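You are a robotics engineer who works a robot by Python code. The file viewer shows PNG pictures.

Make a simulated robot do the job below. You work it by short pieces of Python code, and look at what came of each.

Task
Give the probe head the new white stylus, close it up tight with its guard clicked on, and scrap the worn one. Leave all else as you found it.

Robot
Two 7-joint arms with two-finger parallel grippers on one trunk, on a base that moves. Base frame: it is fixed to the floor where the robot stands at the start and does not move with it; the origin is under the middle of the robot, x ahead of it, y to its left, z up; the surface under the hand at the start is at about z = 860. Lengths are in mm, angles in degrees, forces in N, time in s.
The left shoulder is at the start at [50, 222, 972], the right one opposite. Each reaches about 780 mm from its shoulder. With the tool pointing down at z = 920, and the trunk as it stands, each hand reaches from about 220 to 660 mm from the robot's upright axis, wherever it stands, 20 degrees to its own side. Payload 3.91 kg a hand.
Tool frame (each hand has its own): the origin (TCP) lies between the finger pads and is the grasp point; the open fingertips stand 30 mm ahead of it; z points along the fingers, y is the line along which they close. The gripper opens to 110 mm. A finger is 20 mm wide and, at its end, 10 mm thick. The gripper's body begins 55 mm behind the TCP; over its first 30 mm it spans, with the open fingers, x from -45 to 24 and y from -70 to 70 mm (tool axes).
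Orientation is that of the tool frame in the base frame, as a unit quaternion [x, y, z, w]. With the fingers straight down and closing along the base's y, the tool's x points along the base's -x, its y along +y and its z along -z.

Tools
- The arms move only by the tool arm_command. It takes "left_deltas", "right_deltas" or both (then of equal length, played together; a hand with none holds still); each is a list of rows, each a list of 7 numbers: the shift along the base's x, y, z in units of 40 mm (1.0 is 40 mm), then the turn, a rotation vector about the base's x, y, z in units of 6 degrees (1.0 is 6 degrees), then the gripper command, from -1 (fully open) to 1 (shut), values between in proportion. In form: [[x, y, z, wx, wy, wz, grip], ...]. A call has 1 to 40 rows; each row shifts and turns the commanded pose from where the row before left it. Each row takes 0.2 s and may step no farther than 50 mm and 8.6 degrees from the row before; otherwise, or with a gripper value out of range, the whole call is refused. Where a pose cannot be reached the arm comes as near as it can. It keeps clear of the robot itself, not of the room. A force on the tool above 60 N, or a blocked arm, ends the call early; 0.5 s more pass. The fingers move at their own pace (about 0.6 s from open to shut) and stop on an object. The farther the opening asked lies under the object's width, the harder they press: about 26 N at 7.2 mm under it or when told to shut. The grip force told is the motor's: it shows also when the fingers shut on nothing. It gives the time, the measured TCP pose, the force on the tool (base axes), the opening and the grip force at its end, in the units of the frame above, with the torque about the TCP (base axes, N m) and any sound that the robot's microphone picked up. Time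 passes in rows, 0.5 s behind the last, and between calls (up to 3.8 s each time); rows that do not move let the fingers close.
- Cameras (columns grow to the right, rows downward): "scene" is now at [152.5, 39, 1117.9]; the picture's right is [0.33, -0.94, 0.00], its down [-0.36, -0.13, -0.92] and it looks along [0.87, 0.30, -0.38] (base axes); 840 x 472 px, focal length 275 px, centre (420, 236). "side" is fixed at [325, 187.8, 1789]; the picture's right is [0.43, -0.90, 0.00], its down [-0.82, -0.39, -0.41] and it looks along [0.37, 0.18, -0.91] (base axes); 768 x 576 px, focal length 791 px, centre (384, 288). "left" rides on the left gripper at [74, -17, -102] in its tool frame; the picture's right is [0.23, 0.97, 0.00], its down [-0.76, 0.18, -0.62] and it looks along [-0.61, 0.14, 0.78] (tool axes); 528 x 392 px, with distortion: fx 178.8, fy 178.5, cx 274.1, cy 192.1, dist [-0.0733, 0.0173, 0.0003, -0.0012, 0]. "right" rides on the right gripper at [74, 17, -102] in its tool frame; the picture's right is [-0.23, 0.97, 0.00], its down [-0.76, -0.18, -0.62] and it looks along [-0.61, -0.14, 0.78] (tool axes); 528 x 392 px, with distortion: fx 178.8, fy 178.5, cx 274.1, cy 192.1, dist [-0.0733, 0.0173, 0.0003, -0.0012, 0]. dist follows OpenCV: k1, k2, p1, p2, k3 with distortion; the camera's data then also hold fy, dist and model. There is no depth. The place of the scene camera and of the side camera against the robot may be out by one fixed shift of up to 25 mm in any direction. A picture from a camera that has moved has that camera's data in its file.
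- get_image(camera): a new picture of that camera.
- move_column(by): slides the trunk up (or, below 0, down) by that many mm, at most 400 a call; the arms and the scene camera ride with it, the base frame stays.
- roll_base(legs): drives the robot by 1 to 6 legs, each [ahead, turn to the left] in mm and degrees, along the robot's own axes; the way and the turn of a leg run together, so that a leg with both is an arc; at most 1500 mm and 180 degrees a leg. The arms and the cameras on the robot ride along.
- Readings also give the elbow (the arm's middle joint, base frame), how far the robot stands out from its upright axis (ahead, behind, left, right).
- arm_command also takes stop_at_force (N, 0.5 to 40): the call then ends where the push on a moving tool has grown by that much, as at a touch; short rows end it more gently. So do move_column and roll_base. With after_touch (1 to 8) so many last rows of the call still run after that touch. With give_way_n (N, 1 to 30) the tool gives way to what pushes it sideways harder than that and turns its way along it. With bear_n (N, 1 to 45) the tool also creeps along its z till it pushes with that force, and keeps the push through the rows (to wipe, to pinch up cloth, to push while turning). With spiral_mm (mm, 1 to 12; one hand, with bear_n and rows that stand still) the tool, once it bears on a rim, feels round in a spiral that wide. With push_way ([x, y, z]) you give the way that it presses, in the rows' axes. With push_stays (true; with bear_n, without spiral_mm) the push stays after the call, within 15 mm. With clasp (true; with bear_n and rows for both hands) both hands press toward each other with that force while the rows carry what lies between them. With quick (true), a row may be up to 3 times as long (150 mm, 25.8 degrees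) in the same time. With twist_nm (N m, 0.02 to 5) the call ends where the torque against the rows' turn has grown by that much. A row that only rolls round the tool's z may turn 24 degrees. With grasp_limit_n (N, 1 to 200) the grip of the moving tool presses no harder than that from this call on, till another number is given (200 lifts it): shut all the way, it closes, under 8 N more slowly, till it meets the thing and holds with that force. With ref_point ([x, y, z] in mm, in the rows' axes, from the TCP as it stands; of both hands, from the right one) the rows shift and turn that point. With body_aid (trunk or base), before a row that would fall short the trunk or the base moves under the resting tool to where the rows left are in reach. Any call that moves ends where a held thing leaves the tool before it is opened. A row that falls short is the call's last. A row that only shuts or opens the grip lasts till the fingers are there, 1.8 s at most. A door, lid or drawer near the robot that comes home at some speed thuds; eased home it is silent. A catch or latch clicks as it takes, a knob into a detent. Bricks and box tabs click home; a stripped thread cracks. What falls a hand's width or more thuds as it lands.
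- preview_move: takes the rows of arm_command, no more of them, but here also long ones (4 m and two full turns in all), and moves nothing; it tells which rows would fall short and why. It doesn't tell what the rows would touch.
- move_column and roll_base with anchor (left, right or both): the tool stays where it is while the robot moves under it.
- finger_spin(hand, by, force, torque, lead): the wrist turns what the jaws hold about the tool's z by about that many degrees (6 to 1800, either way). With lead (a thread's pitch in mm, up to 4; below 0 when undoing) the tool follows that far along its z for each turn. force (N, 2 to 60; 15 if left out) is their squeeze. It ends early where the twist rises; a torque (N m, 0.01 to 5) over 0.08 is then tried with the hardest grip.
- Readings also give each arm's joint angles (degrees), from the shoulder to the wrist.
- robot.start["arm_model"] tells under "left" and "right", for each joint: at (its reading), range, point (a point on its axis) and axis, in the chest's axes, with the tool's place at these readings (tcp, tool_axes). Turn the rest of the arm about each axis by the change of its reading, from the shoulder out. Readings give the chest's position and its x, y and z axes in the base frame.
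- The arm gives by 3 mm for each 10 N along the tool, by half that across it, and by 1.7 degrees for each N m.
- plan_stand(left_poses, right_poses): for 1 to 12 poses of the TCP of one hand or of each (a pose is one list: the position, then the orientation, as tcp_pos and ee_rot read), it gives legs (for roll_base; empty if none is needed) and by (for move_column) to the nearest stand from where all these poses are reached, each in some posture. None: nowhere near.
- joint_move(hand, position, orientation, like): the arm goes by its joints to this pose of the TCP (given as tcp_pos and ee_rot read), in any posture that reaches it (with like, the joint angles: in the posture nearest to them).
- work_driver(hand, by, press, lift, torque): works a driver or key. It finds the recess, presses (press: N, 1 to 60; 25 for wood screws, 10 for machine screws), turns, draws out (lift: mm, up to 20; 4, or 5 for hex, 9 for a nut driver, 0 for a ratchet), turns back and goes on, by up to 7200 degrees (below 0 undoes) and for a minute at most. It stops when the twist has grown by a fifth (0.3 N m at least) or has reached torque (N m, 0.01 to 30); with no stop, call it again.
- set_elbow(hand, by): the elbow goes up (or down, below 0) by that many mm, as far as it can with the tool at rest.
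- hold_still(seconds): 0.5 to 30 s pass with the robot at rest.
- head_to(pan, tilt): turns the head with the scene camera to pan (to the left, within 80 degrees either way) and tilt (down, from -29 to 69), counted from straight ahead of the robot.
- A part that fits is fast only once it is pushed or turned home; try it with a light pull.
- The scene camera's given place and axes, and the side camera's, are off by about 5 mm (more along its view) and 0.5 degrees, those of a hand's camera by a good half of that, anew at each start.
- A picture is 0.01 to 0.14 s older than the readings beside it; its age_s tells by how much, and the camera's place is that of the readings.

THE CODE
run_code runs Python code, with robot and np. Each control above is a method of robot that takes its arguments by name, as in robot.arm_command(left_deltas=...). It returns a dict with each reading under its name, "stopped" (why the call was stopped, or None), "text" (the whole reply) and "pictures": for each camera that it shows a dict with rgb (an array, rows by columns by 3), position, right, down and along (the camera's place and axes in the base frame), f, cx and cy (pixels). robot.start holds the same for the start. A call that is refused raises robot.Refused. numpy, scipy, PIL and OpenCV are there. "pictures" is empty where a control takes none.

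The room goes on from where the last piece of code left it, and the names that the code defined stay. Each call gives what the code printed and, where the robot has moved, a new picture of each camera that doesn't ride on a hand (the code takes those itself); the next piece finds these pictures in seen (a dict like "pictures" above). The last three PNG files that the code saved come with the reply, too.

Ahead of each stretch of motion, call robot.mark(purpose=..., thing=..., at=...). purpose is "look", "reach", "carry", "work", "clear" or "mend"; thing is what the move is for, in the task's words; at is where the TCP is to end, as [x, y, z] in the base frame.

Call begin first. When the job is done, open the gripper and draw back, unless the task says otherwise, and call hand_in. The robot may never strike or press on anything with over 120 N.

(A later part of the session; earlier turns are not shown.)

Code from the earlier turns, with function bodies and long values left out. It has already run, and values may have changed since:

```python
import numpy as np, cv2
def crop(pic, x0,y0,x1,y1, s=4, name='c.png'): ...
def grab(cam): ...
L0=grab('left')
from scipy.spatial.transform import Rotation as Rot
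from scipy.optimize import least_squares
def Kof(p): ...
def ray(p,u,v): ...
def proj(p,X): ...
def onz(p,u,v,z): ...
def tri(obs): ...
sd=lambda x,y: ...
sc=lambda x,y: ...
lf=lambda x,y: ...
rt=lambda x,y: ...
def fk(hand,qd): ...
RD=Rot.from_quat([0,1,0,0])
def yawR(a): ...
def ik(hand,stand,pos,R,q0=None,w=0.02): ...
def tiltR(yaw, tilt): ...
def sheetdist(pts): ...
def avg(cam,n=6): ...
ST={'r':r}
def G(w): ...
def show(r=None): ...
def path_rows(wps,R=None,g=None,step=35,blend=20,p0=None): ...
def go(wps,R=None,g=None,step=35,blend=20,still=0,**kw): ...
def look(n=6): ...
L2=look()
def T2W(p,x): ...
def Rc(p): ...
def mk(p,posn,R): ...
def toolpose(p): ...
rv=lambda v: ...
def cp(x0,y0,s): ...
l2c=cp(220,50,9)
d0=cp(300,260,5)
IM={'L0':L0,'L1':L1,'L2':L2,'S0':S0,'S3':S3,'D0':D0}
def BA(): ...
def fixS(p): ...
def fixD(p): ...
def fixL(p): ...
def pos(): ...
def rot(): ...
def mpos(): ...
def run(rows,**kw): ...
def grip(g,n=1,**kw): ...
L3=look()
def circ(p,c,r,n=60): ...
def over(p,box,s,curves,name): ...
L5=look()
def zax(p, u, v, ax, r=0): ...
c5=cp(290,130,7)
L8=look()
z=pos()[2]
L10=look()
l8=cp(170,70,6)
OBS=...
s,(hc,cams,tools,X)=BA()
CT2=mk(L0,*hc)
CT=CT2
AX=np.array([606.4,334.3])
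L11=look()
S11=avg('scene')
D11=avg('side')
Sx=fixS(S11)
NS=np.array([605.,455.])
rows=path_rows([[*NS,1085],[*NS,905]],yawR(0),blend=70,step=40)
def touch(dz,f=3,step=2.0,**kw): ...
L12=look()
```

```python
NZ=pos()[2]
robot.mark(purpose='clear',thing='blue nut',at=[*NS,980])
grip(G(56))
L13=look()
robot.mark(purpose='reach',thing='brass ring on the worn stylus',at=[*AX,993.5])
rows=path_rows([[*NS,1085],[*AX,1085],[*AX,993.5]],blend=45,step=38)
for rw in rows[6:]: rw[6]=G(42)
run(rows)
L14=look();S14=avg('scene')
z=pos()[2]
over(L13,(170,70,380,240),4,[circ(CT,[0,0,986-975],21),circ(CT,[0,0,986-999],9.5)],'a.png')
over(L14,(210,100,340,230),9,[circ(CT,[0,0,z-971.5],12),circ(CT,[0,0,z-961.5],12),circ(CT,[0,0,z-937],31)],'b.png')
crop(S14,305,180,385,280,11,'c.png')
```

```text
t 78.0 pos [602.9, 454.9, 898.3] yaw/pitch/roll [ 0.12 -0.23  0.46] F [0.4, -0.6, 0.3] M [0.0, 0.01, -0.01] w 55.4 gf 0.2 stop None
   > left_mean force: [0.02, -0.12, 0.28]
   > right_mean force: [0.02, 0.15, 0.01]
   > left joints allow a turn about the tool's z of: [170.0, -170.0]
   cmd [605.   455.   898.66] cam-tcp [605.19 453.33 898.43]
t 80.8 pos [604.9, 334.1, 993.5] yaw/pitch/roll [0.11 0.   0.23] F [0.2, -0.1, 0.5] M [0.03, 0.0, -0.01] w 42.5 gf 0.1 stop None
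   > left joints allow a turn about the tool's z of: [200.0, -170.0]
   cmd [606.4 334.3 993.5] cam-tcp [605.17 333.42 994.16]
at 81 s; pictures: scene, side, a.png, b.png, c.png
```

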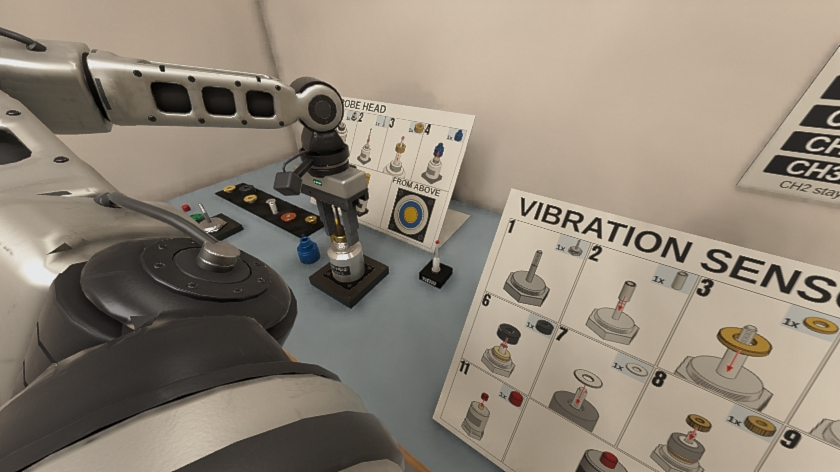

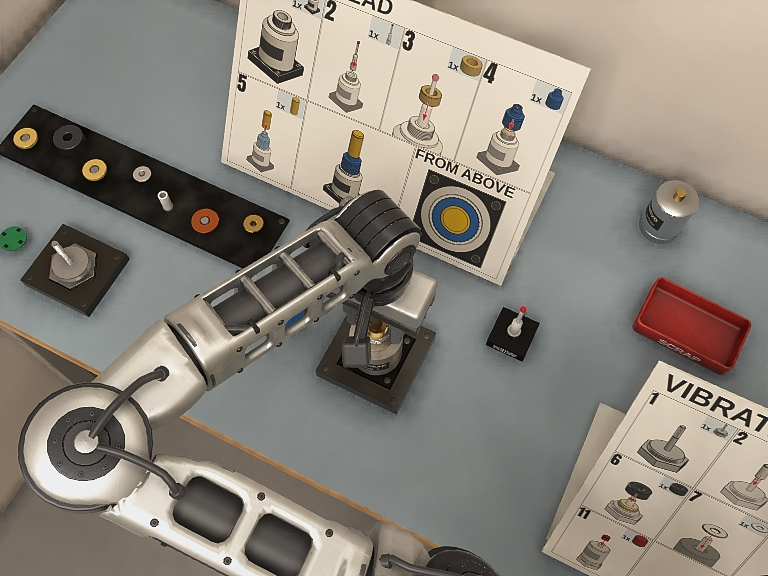

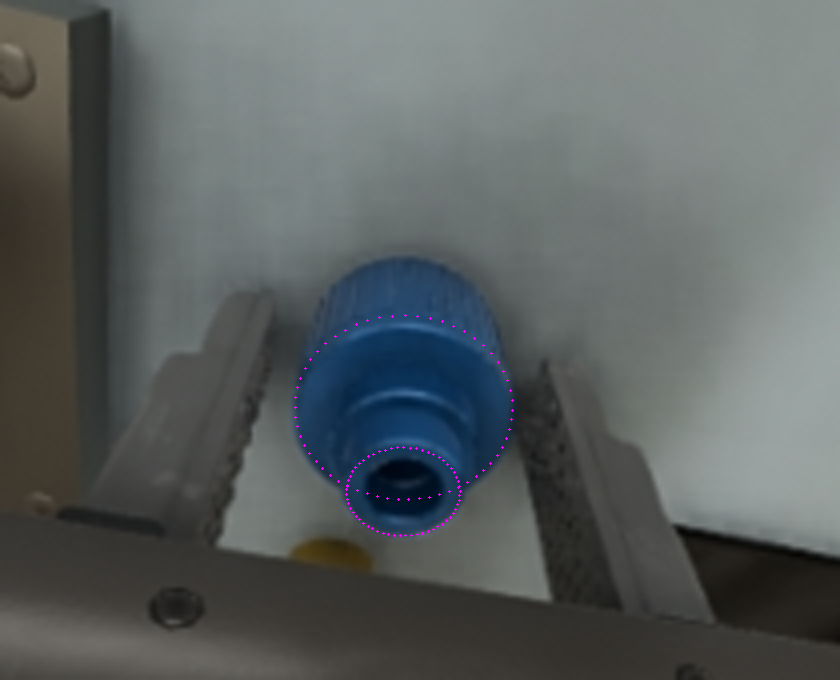

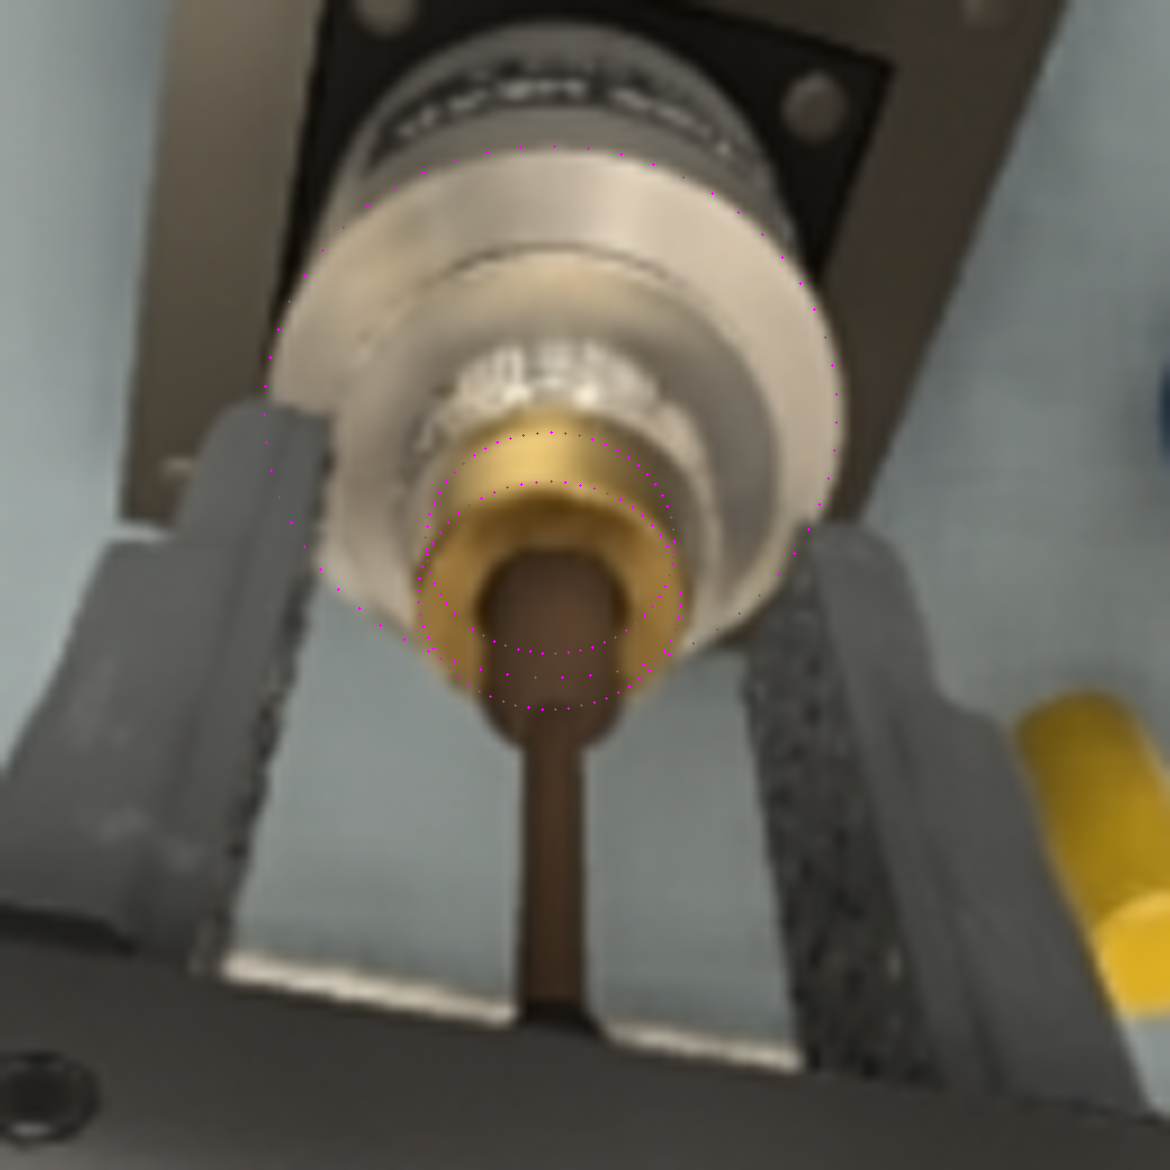

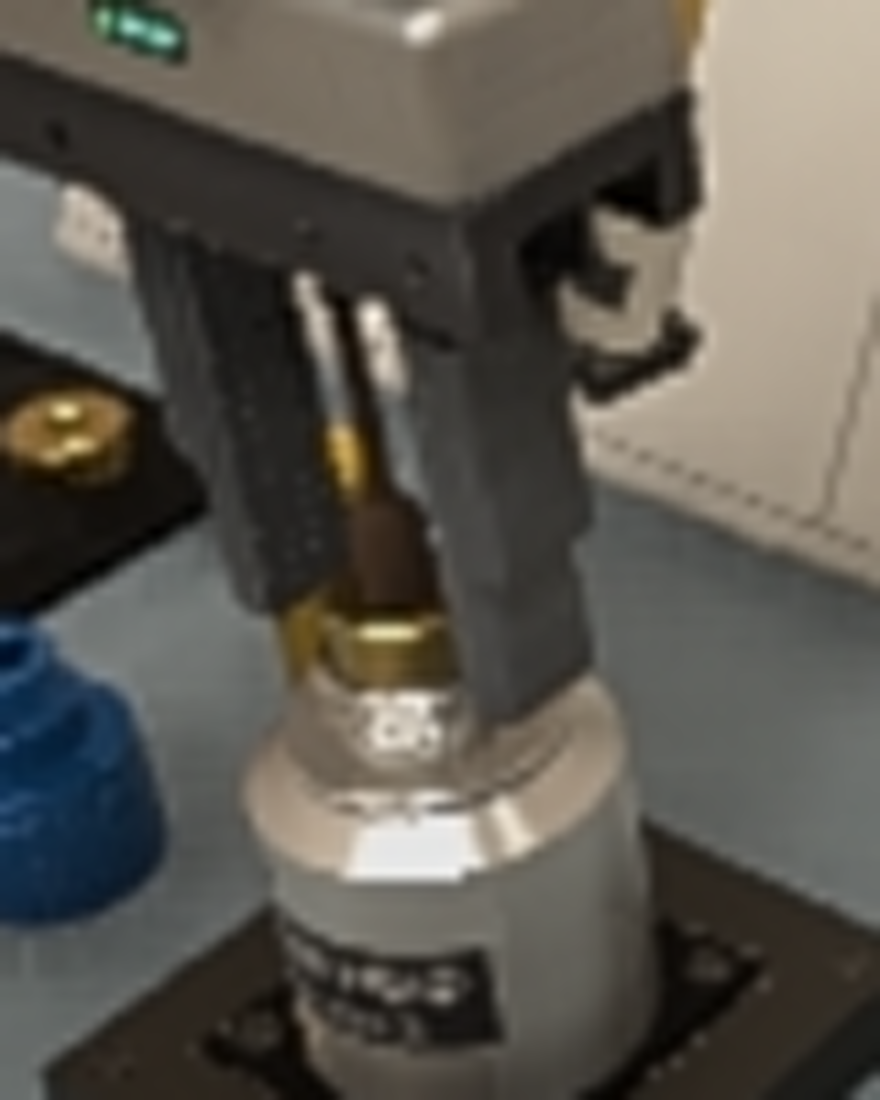

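```python
from scipy.ndimage import map_coordinates
def edgepts(p,c,r,angs,chan=None,sign=-1,rng=2.5):
    g=p['rgb'].astype(float)@np.array(chan if chan is not None else [.33,.34,.33]);out=[]
    for a in np.radians(angs):
        e=np.array([np.cos(a),np.sin(a),0]);u=proj(CT,np.array(c)+r*e)
        t=proj(CT,np.array(c)+r*np.array([np.cos(a+.01),np.sin(a+.01),0]))-u;n=np.array([t[1],-t[0]]);n/=np.linalg.norm(n)
        if n@(u-proj(CT,c))<0:n=-n
        ss=np.arange(-rng,rng+.01,.1);Q=u+ss[:,None]*n
        v=map_coordinates(g,[Q[:,1]-.5,Q[:,0]-.5],order=3,prefilter=False);d=sign*np.gradient(v);k=np.argmax(d)
        if 0<k<len(ss)-1 and d[k]>0.6: out.append(Q[k])
    return np.array(out)
def fitc(p,zt,r,angs,c0=(0,0),free=False,**kw):
    c=np.array(c0,float)
    for it in range(3):
        E=edgepts(p,[*c,zt],r,angs,**kw);W=np.array([onz(CT,u,v,zt)[:2] for u,v in E])
        s=least_squares(lambda x:np.linalg.norm(W-x[:2],axis=1)-(x[2] if free else r),np.r_[c,r],loss='soft_l1',f_scale=.2);c=s.x[:2];r=s.x[2] if free else r
    return c,round(r,2),len(E),round(float(np.std(s.fun)),2)
for nm,p,zz in (('L2',L2,1092),('L3',L3,1033.5),('L5',L5,1107.8),('L8',L8,986),('L10',L10,999),('L11',L11,1090.3),('L14',L14,994)):
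    print(nm,fitc(p,zz-937,31,np.arange(-85,86,3),free=True),fitc(p,zz-937,31,np.arange(-85,86,3))[0])
```

```text
L2 (array([1.59, 3.28]), np.float64(31.32), 57, 0.25) [1.99 3.3 ]
L3 (array([1.36, 0.41]), np.float64(31.22), 55, 0.31) [1.64 0.43]
L5 (array([0.32, 0.16]), np.float64(31.57), 57, 0.19) [1.02 0.14]
L8 (array([0.57, 0.14]), np.float64(31.39), 57, 0.3) [1.05 0.18]
L10 (array([-0.58,  0.42]), np.float64(31.31), 56, 0.26) [-0.18  0.41]
L11 (array([-0.59, -0.52]), np.float64(31.43), 57, 0.15) [-0.05 -0.52]
L14 (array([-0.87,  0.58]), np.float64(31.49), 56, 0.33) [-0.28  0.64]
at 81 s; pictures: none, as the robot has not moved
```

```python
def axoff(p,zz=None):
    zz=pos()[2] if zz is None else zz
    c,r,n,sd_=fitc(p,zz-937,31.35,np.arange(-85,86,3));c=c-[0,0.2]
    o=rot().apply([*c,0])[:2];print('   axis lies at',o,'from the tool; n',n,'sd',sd_);return o
d=np.array([0.7,0.35]);ST['cmd'][:2]-=d;NS=NS-d;ST['cmd'][2]+=0.4;NZ+=0.4
robot.mark(purpose='carry',thing='brass ring',at=[540,450,893])
run([[d[0]/40,d[1]/40,-0.9/40,0,0,0,1.0],[0,0,0,0,0,0,1.0]])
RZ0=pos()[2];L15=look();axoff(L15)
assert 22<ST['r']['left_width']<26.5
run([[0,0,dz/40,0,0,0,1.0] for dz in (3,6,10,14,18,18,12,6)])
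L16=look();S16=avg('scene');axoff(L16)
over(L15,(210,100,340,230),7,[circ(CT,[0,0,22],12)],'a.png')
over(L16,(210,70,340,200),8,[circ(CT,[0,0,22],12)],'b.png')
crop(S16,295,160,385,280,10,'c.png')
```

```text
t 81.2 pos [605.2, 334.5, 993.6] yaw/pitch/roll [ 0.11 -0.11  0.23] F [-1.3, -1.0, 2.4] M [-0.05, 0.02, -0.03] w 24.2 gf 25.6 stop None
   > left joints allow a turn about the tool's z of: [200.0, -170.0]
   cmd [606.4 334.3 993. ] cam-tcp [605.55 333.79 994.21]
   axis lies at [ 0.07 -0.22] from the tool; n 56 sd 0.31
t 83.2 pos [605.0, 334.9, 1079.4] yaw/pitch/roll [0.11 0.   0.23] F [0.3, 0.7, -0.3] M [0.0, -0.03, 0.01] w 24.2 gf 26.3 stop None
   > left joints allow a turn about the tool's z of: [200.0, -160.0]
   cmd [ 606.4  334.3 1080. ] cam-tcp [ 606.43  332.96 1080.43]
   axis lies at [-0.28 -0.41] from the tool; n 57 sd 0.43
at 83 s; pictures: scene, side, a.png, b.png, c.png
```

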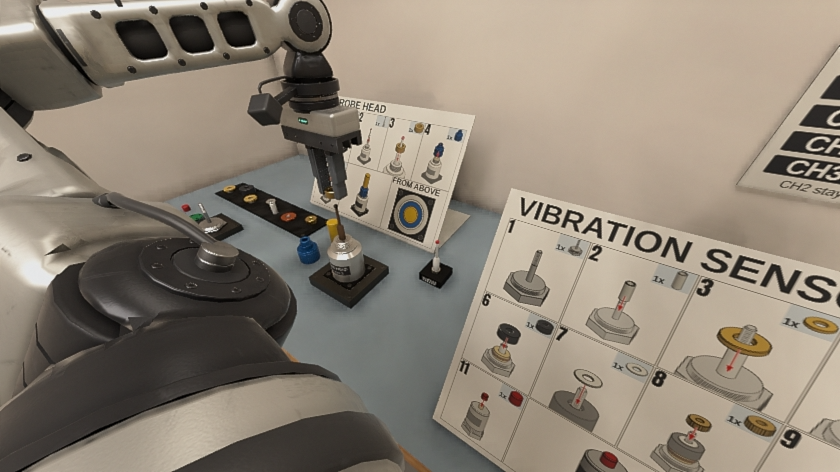

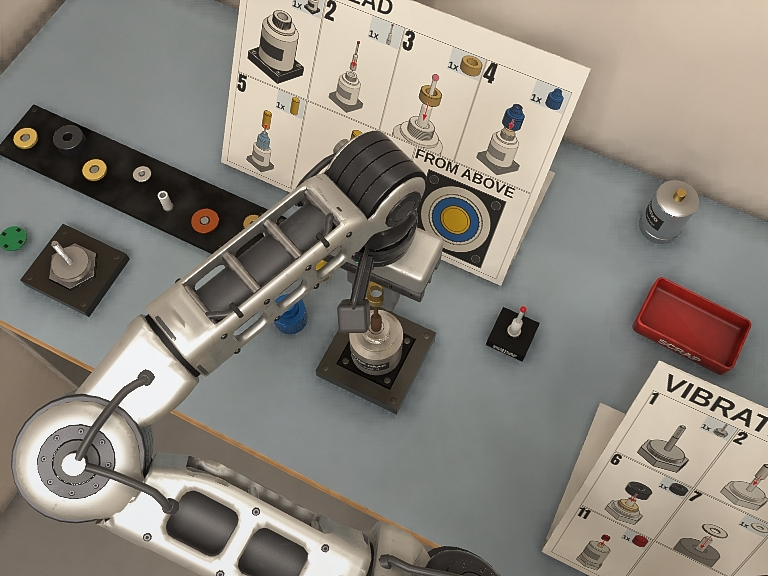

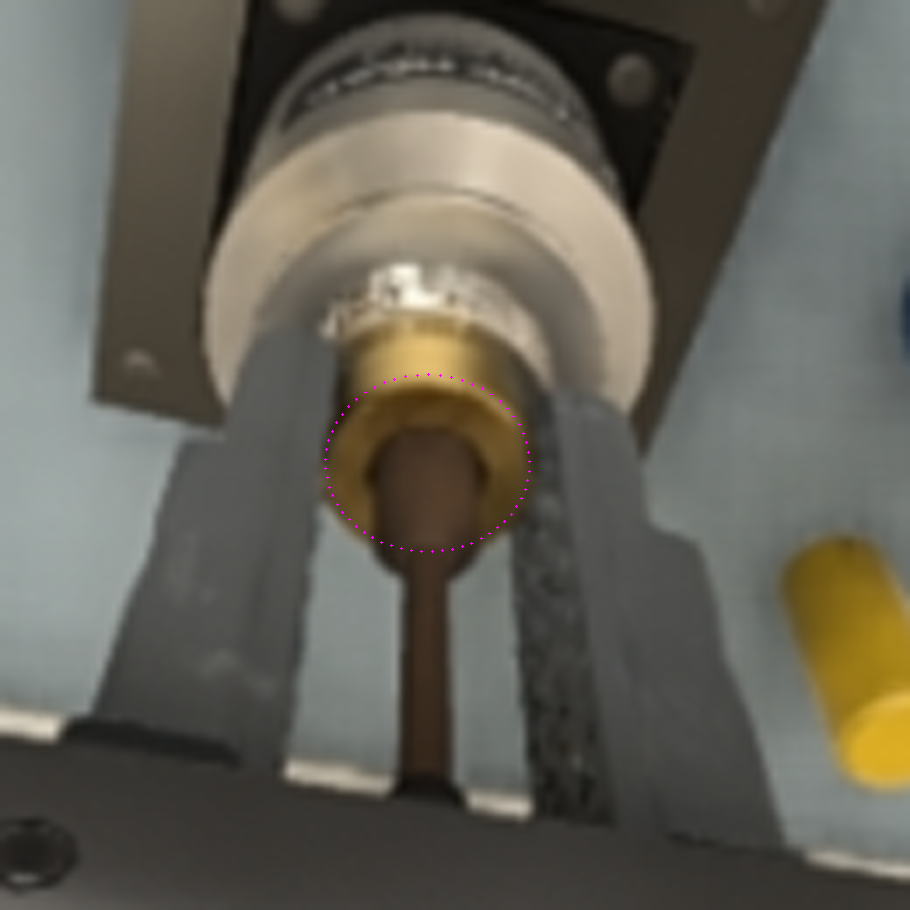

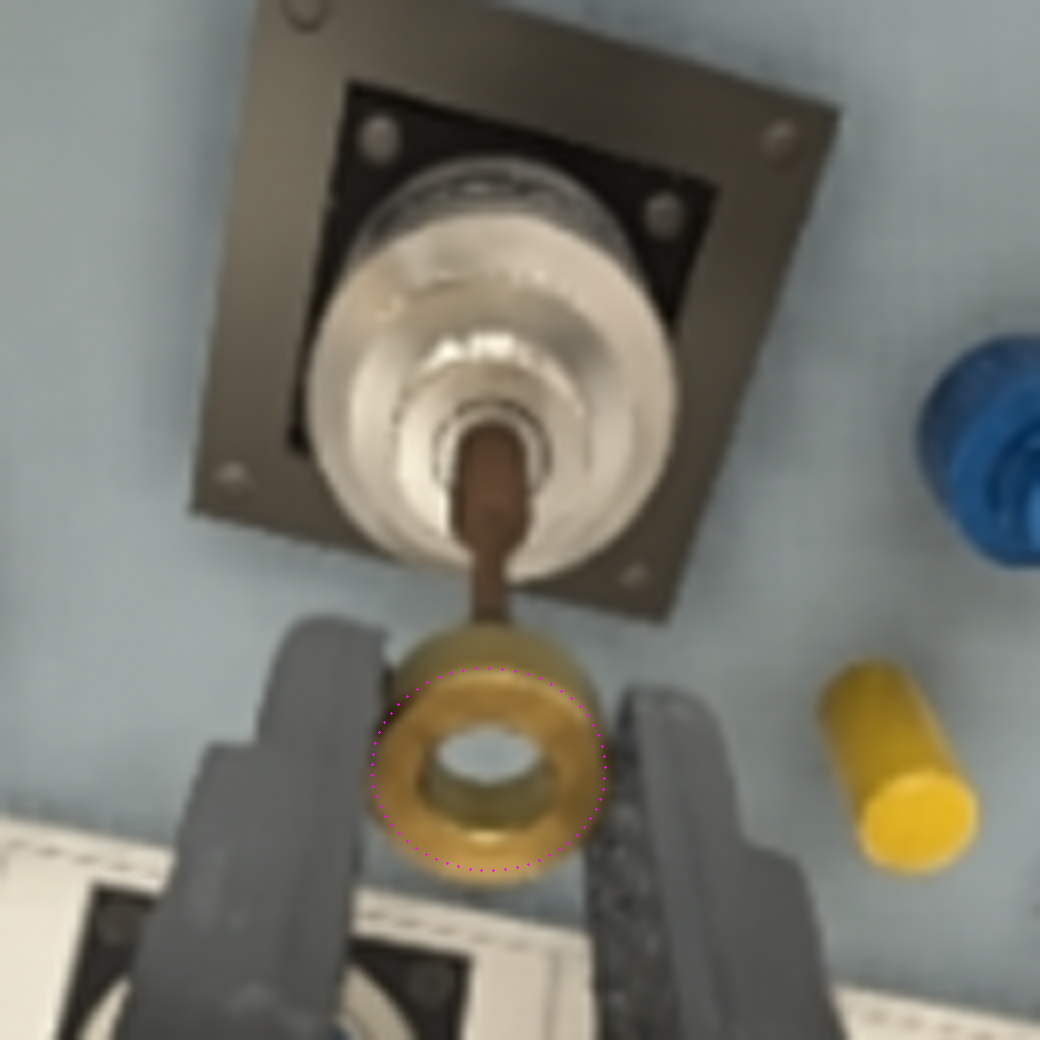

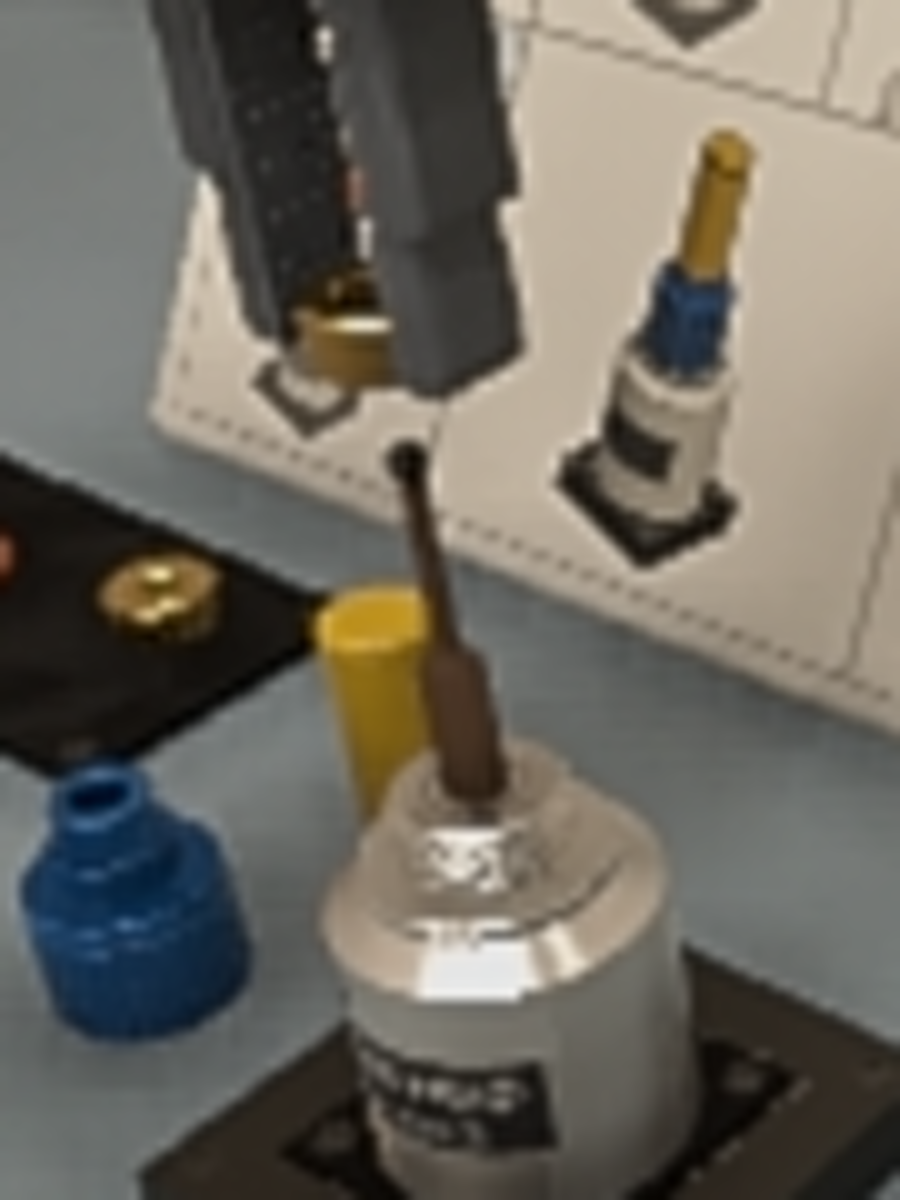

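```python
RS=np.array([540.,445.])
go([[*RS,1078],[*RS,900]],blend=70,step=40)
r=touch(-12,step=1.5)
assert r['stopped']
RZ=pos()[2]
robot.mark(purpose='clear',thing='brass ring',at=[*RS,980])
grip(G(36))
L17=look()
over(L17,(210,100,340,230),7,[circ(CT,[0,0,22],12)],'a.png')
robot.mark(purpose='reach',thing='worn stylus',at=[*AX,996])
go([[*RS,1085],[*AX,1085],[*AX,996]],blend=45,step=38)
L18=look();o=axoff(L18)
over(L18,(210,100,340,230),8,[circ(CT,[0,0,996-989],6)],'b.png')
```

```text
t 85.6 pos [538.1, 446.6, 900.7] yaw/pitch/roll [ 0.11 -0.11  0.34] F [-0.5, -0.4, -0.1] M [0.01, 0.01, -0.03] w 24.2 gf 26.0 stop None
   > left joints allow a turn about the tool's z of: [170.0, -170.0]
   cmd [540. 445. 900.] cam-tcp [540.1  444.85 899.98]
t 87.7 pos [538.8, 446.9, 891.2] yaw/pitch/roll [ 0.11 -0.11  0.34] F [0.5, 0.6, -0.1] M [0.01, 0.0, -0.01] w 24.2 gf 26.0 stop stopped in row 8 (left hand): the force on the tool changed by as much as was asked; the commanded pose now lies on the row's line, as far along as the tool got
   > left joints allow a turn about the tool's z of: [170.0, -170.0]
   > stopped in row 8 (left hand): the force on the tool changed by as much as was asked; the commanded pose now lies on the row's line, as far along as the tool got
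   cmd [540. 445. 888.] cam-tcp [540.54 444.81 891.47]
   z now 891.6367553927448
t 88.3 pos [538.8, 446.9, 891.2] yaw/pitch/roll [0.11 0.   0.34] F [-0.3, 0.2, 0.2] M [-0.01, -0.01, 0.01] w 35.9 gf 0.0 stop None
   > left_mean force: [-0.18, 0.18, 0.24]
   > right_mean force: [-0.12, 0.11, 0.28]
   > left joints allow a turn about the tool's z of: [170.0, -170.0]
   cmd [540.   445.   891.64] cam-tcp [540.43 444.8  891.46]
t 91.1 pos [604.8, 333.8, 993.9] yaw/pitch/roll [0.11 0.   0.34] F [-0.1, -0.6, 0.4] M [0.03, -0.01, 0.0] w 35.9 gf 0.0 stop None
   > left joints allow a turn about the tool's z of: [200.0, -170.0]
   cmd [606.4 334.3 996. ] cam-tcp [606.89 332.49 995.53]
   axis lies at [-0.17  1.09] from the tool; n 56 sd 0.21
at 91 s; pictures: scene, side, a.png, b.png
```

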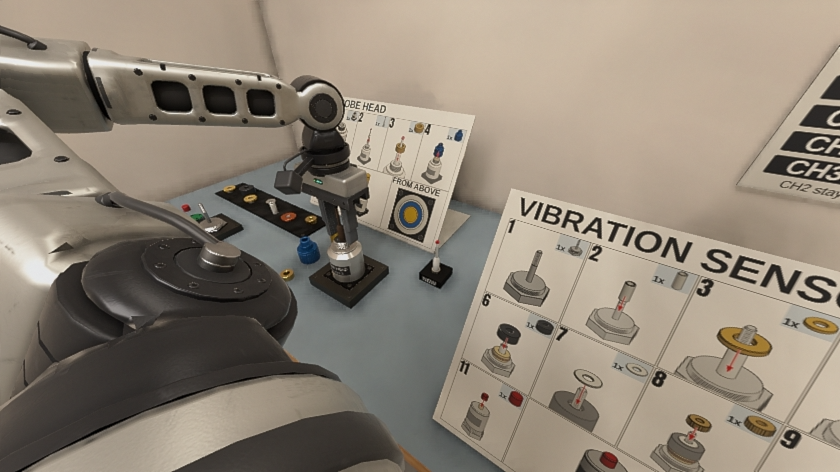

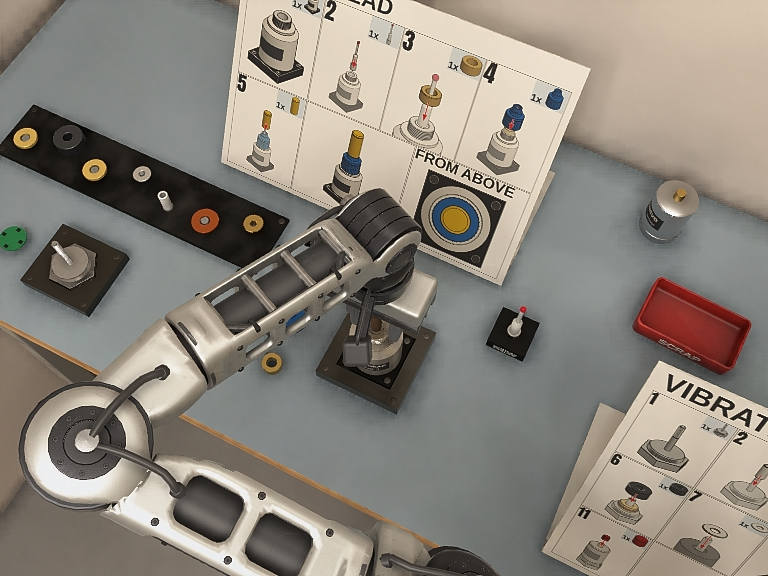

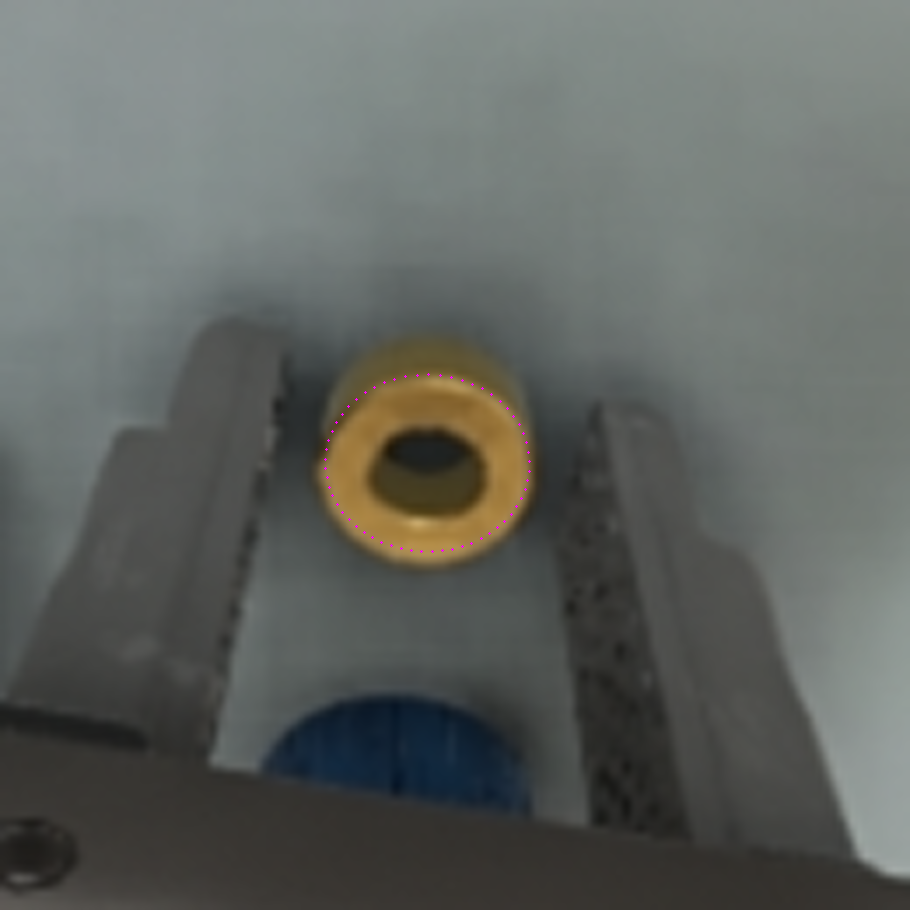

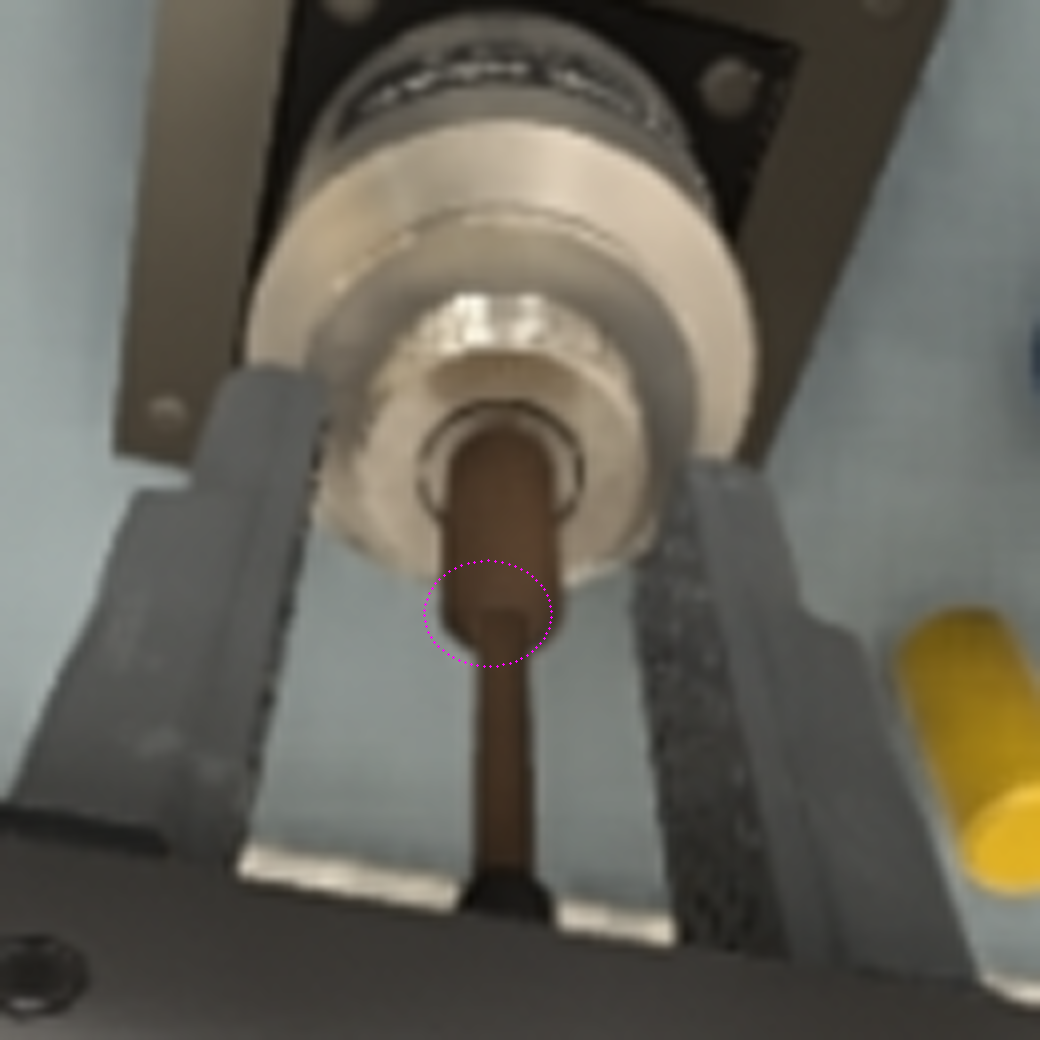

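```python
ST['cmd'][:2]=AX-[0,1.1];ST['cmd'][2]-=0.6;RZ-=0.6
robot.mark(purpose='work',thing='worn stylus',at=[*AX,1040])
run([[0,1.1/40,0,0,0,0,G(24)],[0,0,0,0,0,0,1.0]])
L19=look();axoff(L19);SZ0=pos()[2]
run([[0,0,dz/40,0,0,0,1.0] for dz in (3,6,9,11,10,6)])
L20=look();S20=avg('scene');axoff(L20)
over(L19,(210,100,340,230),7,[circ(CT,[0,0,36],8)],'a.png')
over(L20,(210,90,340,230),8,[circ(CT,[0,0,36],8)],'b.png')
crop(S20,295,160,385,280,10,'c.png')
```

```text
t 91.8 pos [605.1, 336.3, 996.6] yaw/pitch/roll [ 0.11 -0.11  0.23] F [0.9, -0.5, -0.5] M [0.0, -0.01, 0.01] w 10.4 gf 26.3 stop None
   > left joints allow a turn about the tool's z of: [200.0, -170.0]
   cmd [606.4 334.3 995.4] cam-tcp [606.5  335.1  997.41]
   axis lies at [-0.49 -0.73] from the tool; n 56 sd 0.29
t 93.4 pos [604.0, 334.6, 1041.2] yaw/pitch/roll [0.11 0.   0.34] F [0.5, -0.8, 0.1] M [-0.01, -0.03, 0.02] w 10.4 gf 26.3 stop None
   > left joints allow a turn about the tool's z of: [200.0, -160.0]
   cmd [ 606.4  334.3 1040.4] cam-tcp [ 606.09  335.66 1041.2 ]
   axis lies at [-0.29 -1.02] from the tool; n 57 sd 0.2
at 93 s; pictures: scene, side, a.png, b.png, c.png
```

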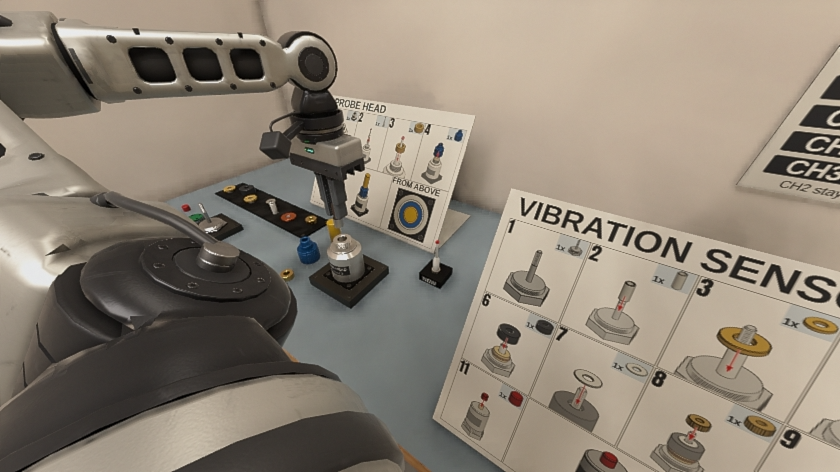

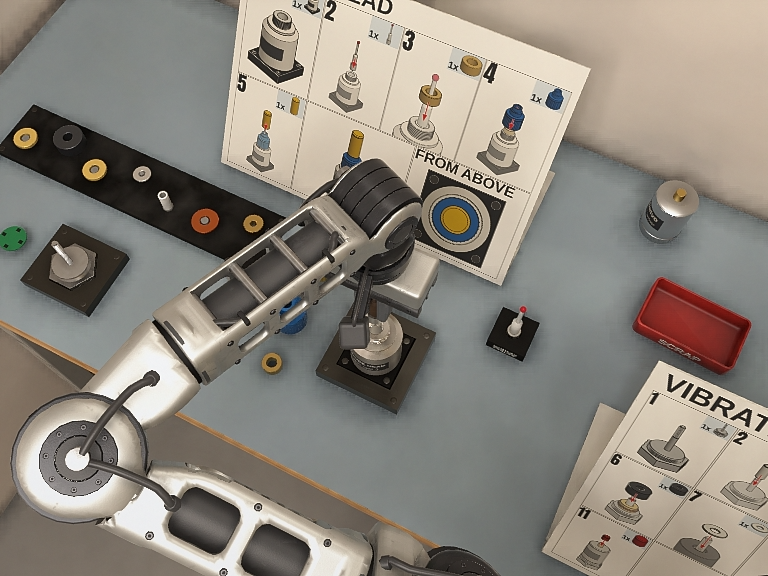

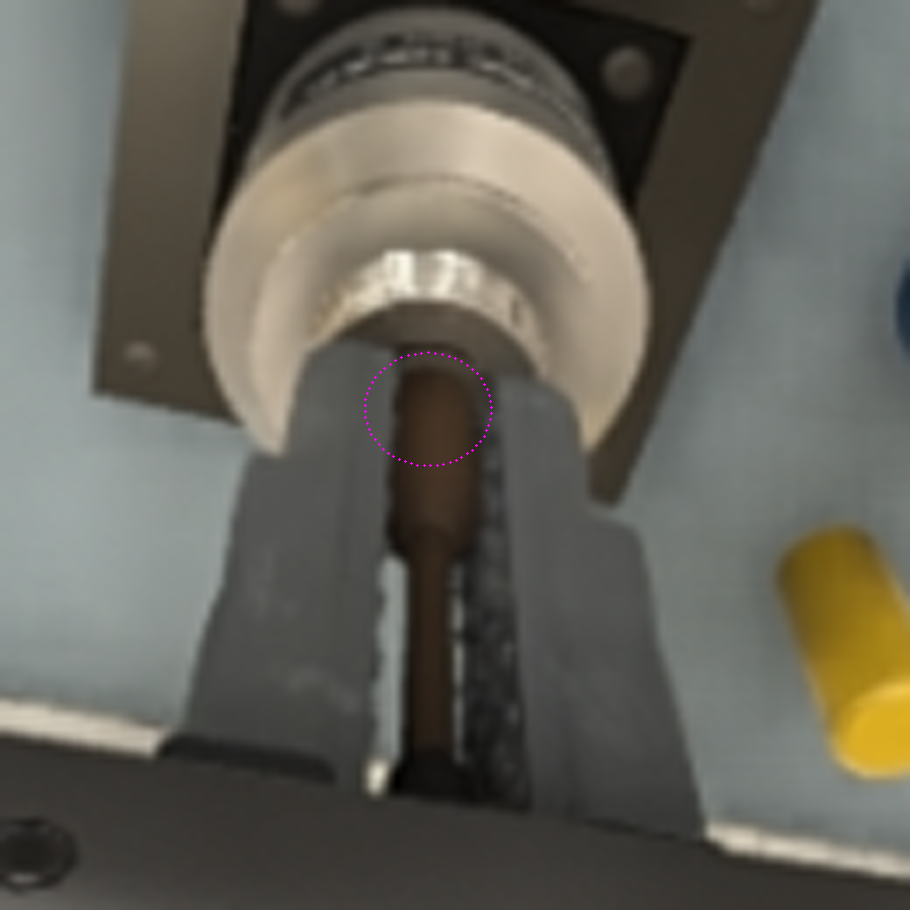

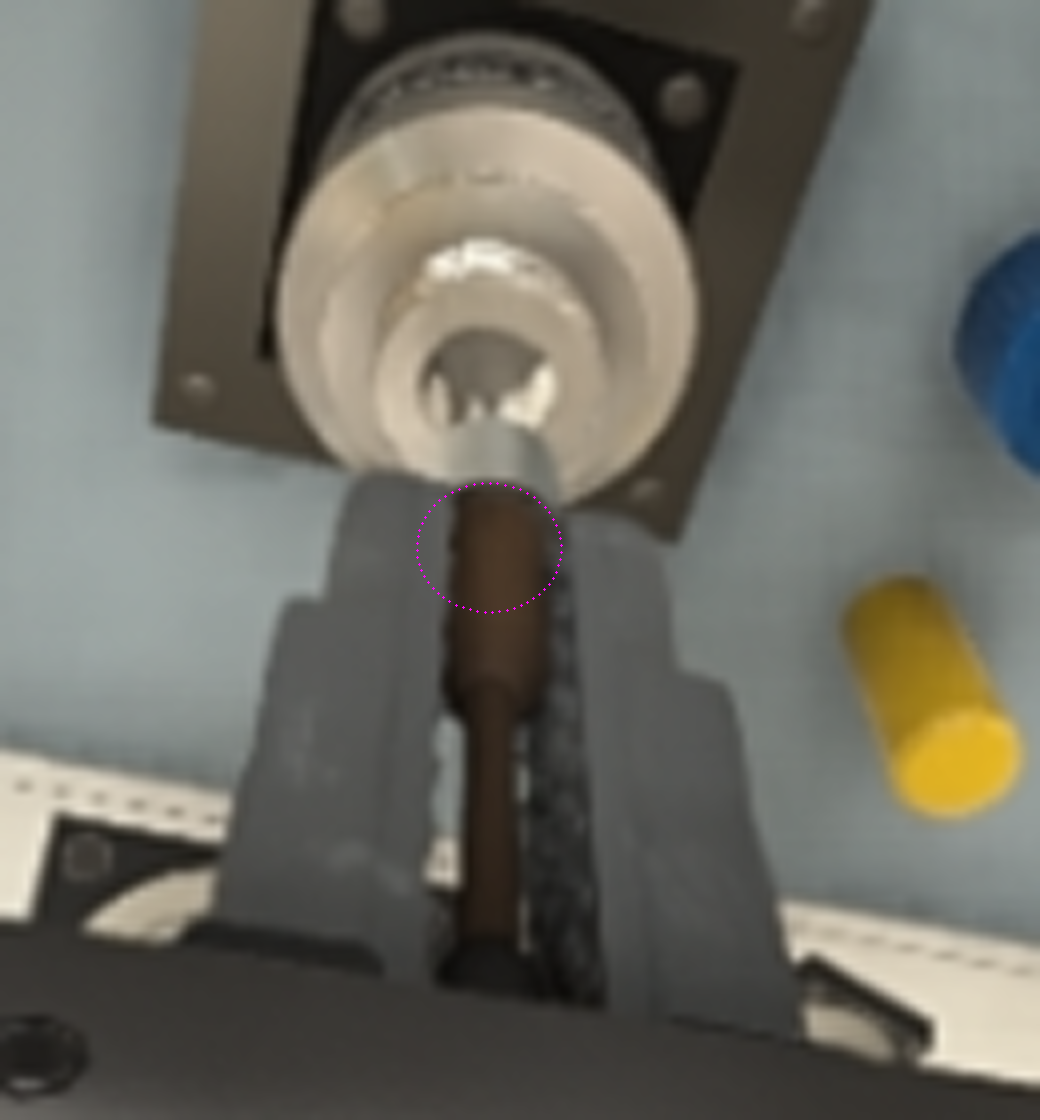

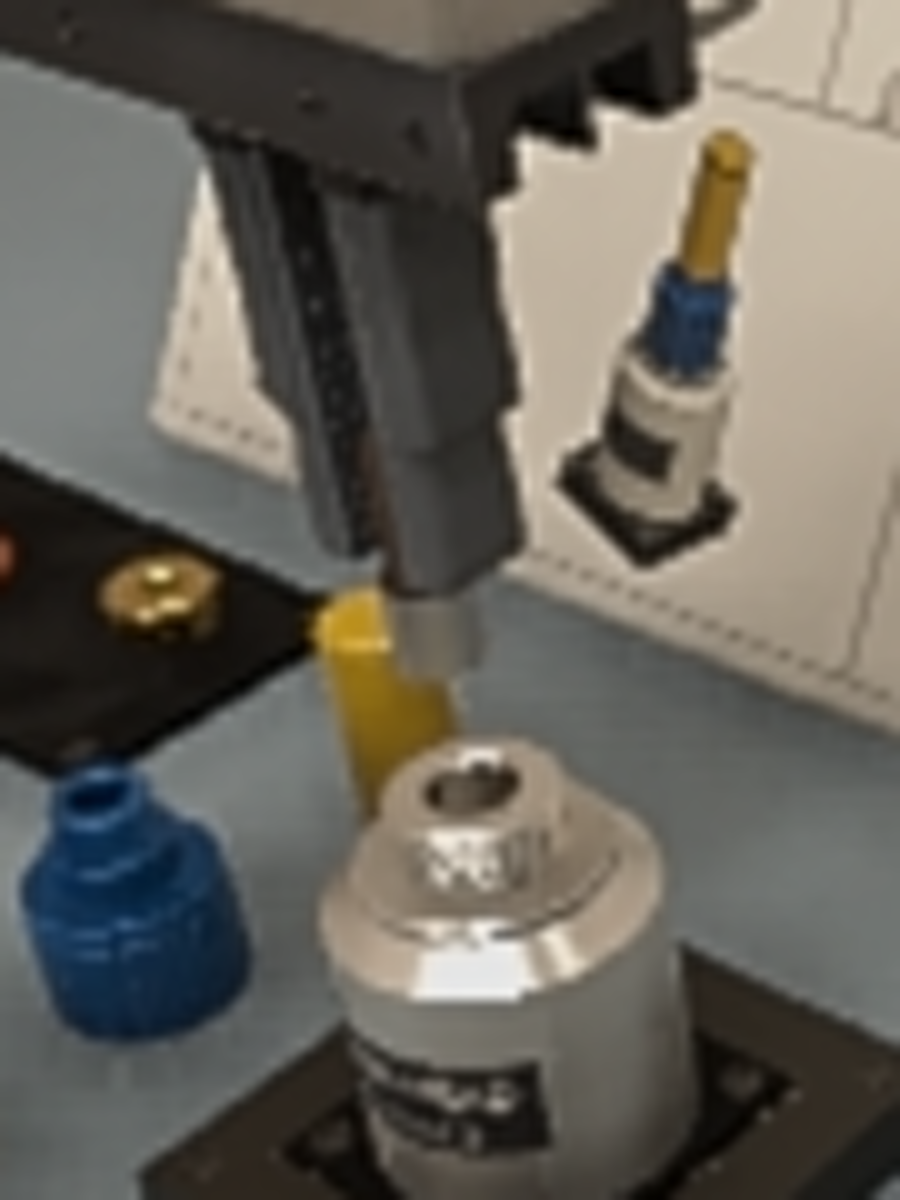

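```python
L20b=look();o=axoff(L20b,1041.0)
ST['cmd']=np.array([AX[0]+0.2,AX[1]+1.0,1041.0]);RZ+=0.6;SZ0+=0.6
c10=cp(295,160,10);Sx=fixS(S20)
print('foot bottom',zax(Sx,*c10(437,681),AX,7.5),'neck top',zax(Sx,*c10(472,789),AX))
WS=np.array([628.,193.])
rows=path_rows([[*WS,1045],[*WS,924]],blend=55,step=35)
print(robot.preview_move(left_deltas=rows)['text'])
robot.mark(purpose='carry',thing='worn stylus',at=[*WS,914])
r=run(rows);print(r['left_joint angles'],r['left_elbow'])
r=touch(-18,f=2.5,step=1.5)
L21=look();S21=avg('scene')
over(L21,(210,90,340,230),8,[circ(CT,[0,0,36],8)],'b.png')
crop(S21,360,200,470,330,8,'c.png')
```

```text
axis lies at [-0.19 -0.98] from the tool; n 57 sd 0.18
foot bottom 990.8 neck top 961.6
every row is in reach
t 95.6 pos [627.1, 193.1, 924.1] yaw/pitch/roll [0.11 0.   0.34] F [0.0, 0.7, -0.9] M [-0.01, 0.02, 0.01] w 10.4 gf 26.1 stop None
   > left joints allow a turn about the tool's z of: [230.0, -110.0]
   cmd [628. 193. 924.] cam-tcp [627.44 191.59 924.22]
[24.8, 92.4, -29.7, 130.0, 88.3, -85.1, 58.9] [461.7, 427.6, 1141.2]
t 98.1 pos [626.2, 192.7, 911.2] yaw/pitch/roll [0.11 0.   0.34] F [0.4, 0.0, 0.7] M [0.02, 0.02, 0.03] w 10.4 gf 25.2 stop stopped in row 10 (left hand): the force on the tool changed by as much as was asked; the commanded pose now lies on the row's line, as far along as the tool got
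   > left joints allow a turn about the tool's z of: [230.0, -110.0]
   > stopped in row 10 (left hand): the force on the tool changed by as much as was asked; the commanded pose now lies on the row's line, as far along as the tool got
   cmd [628. 193. 906.] cam-tcp [626.91 192.8  912.5 ]
   z now 912.1506624624265
at 98 s; pictures: scene, side, b.png, c.png
```

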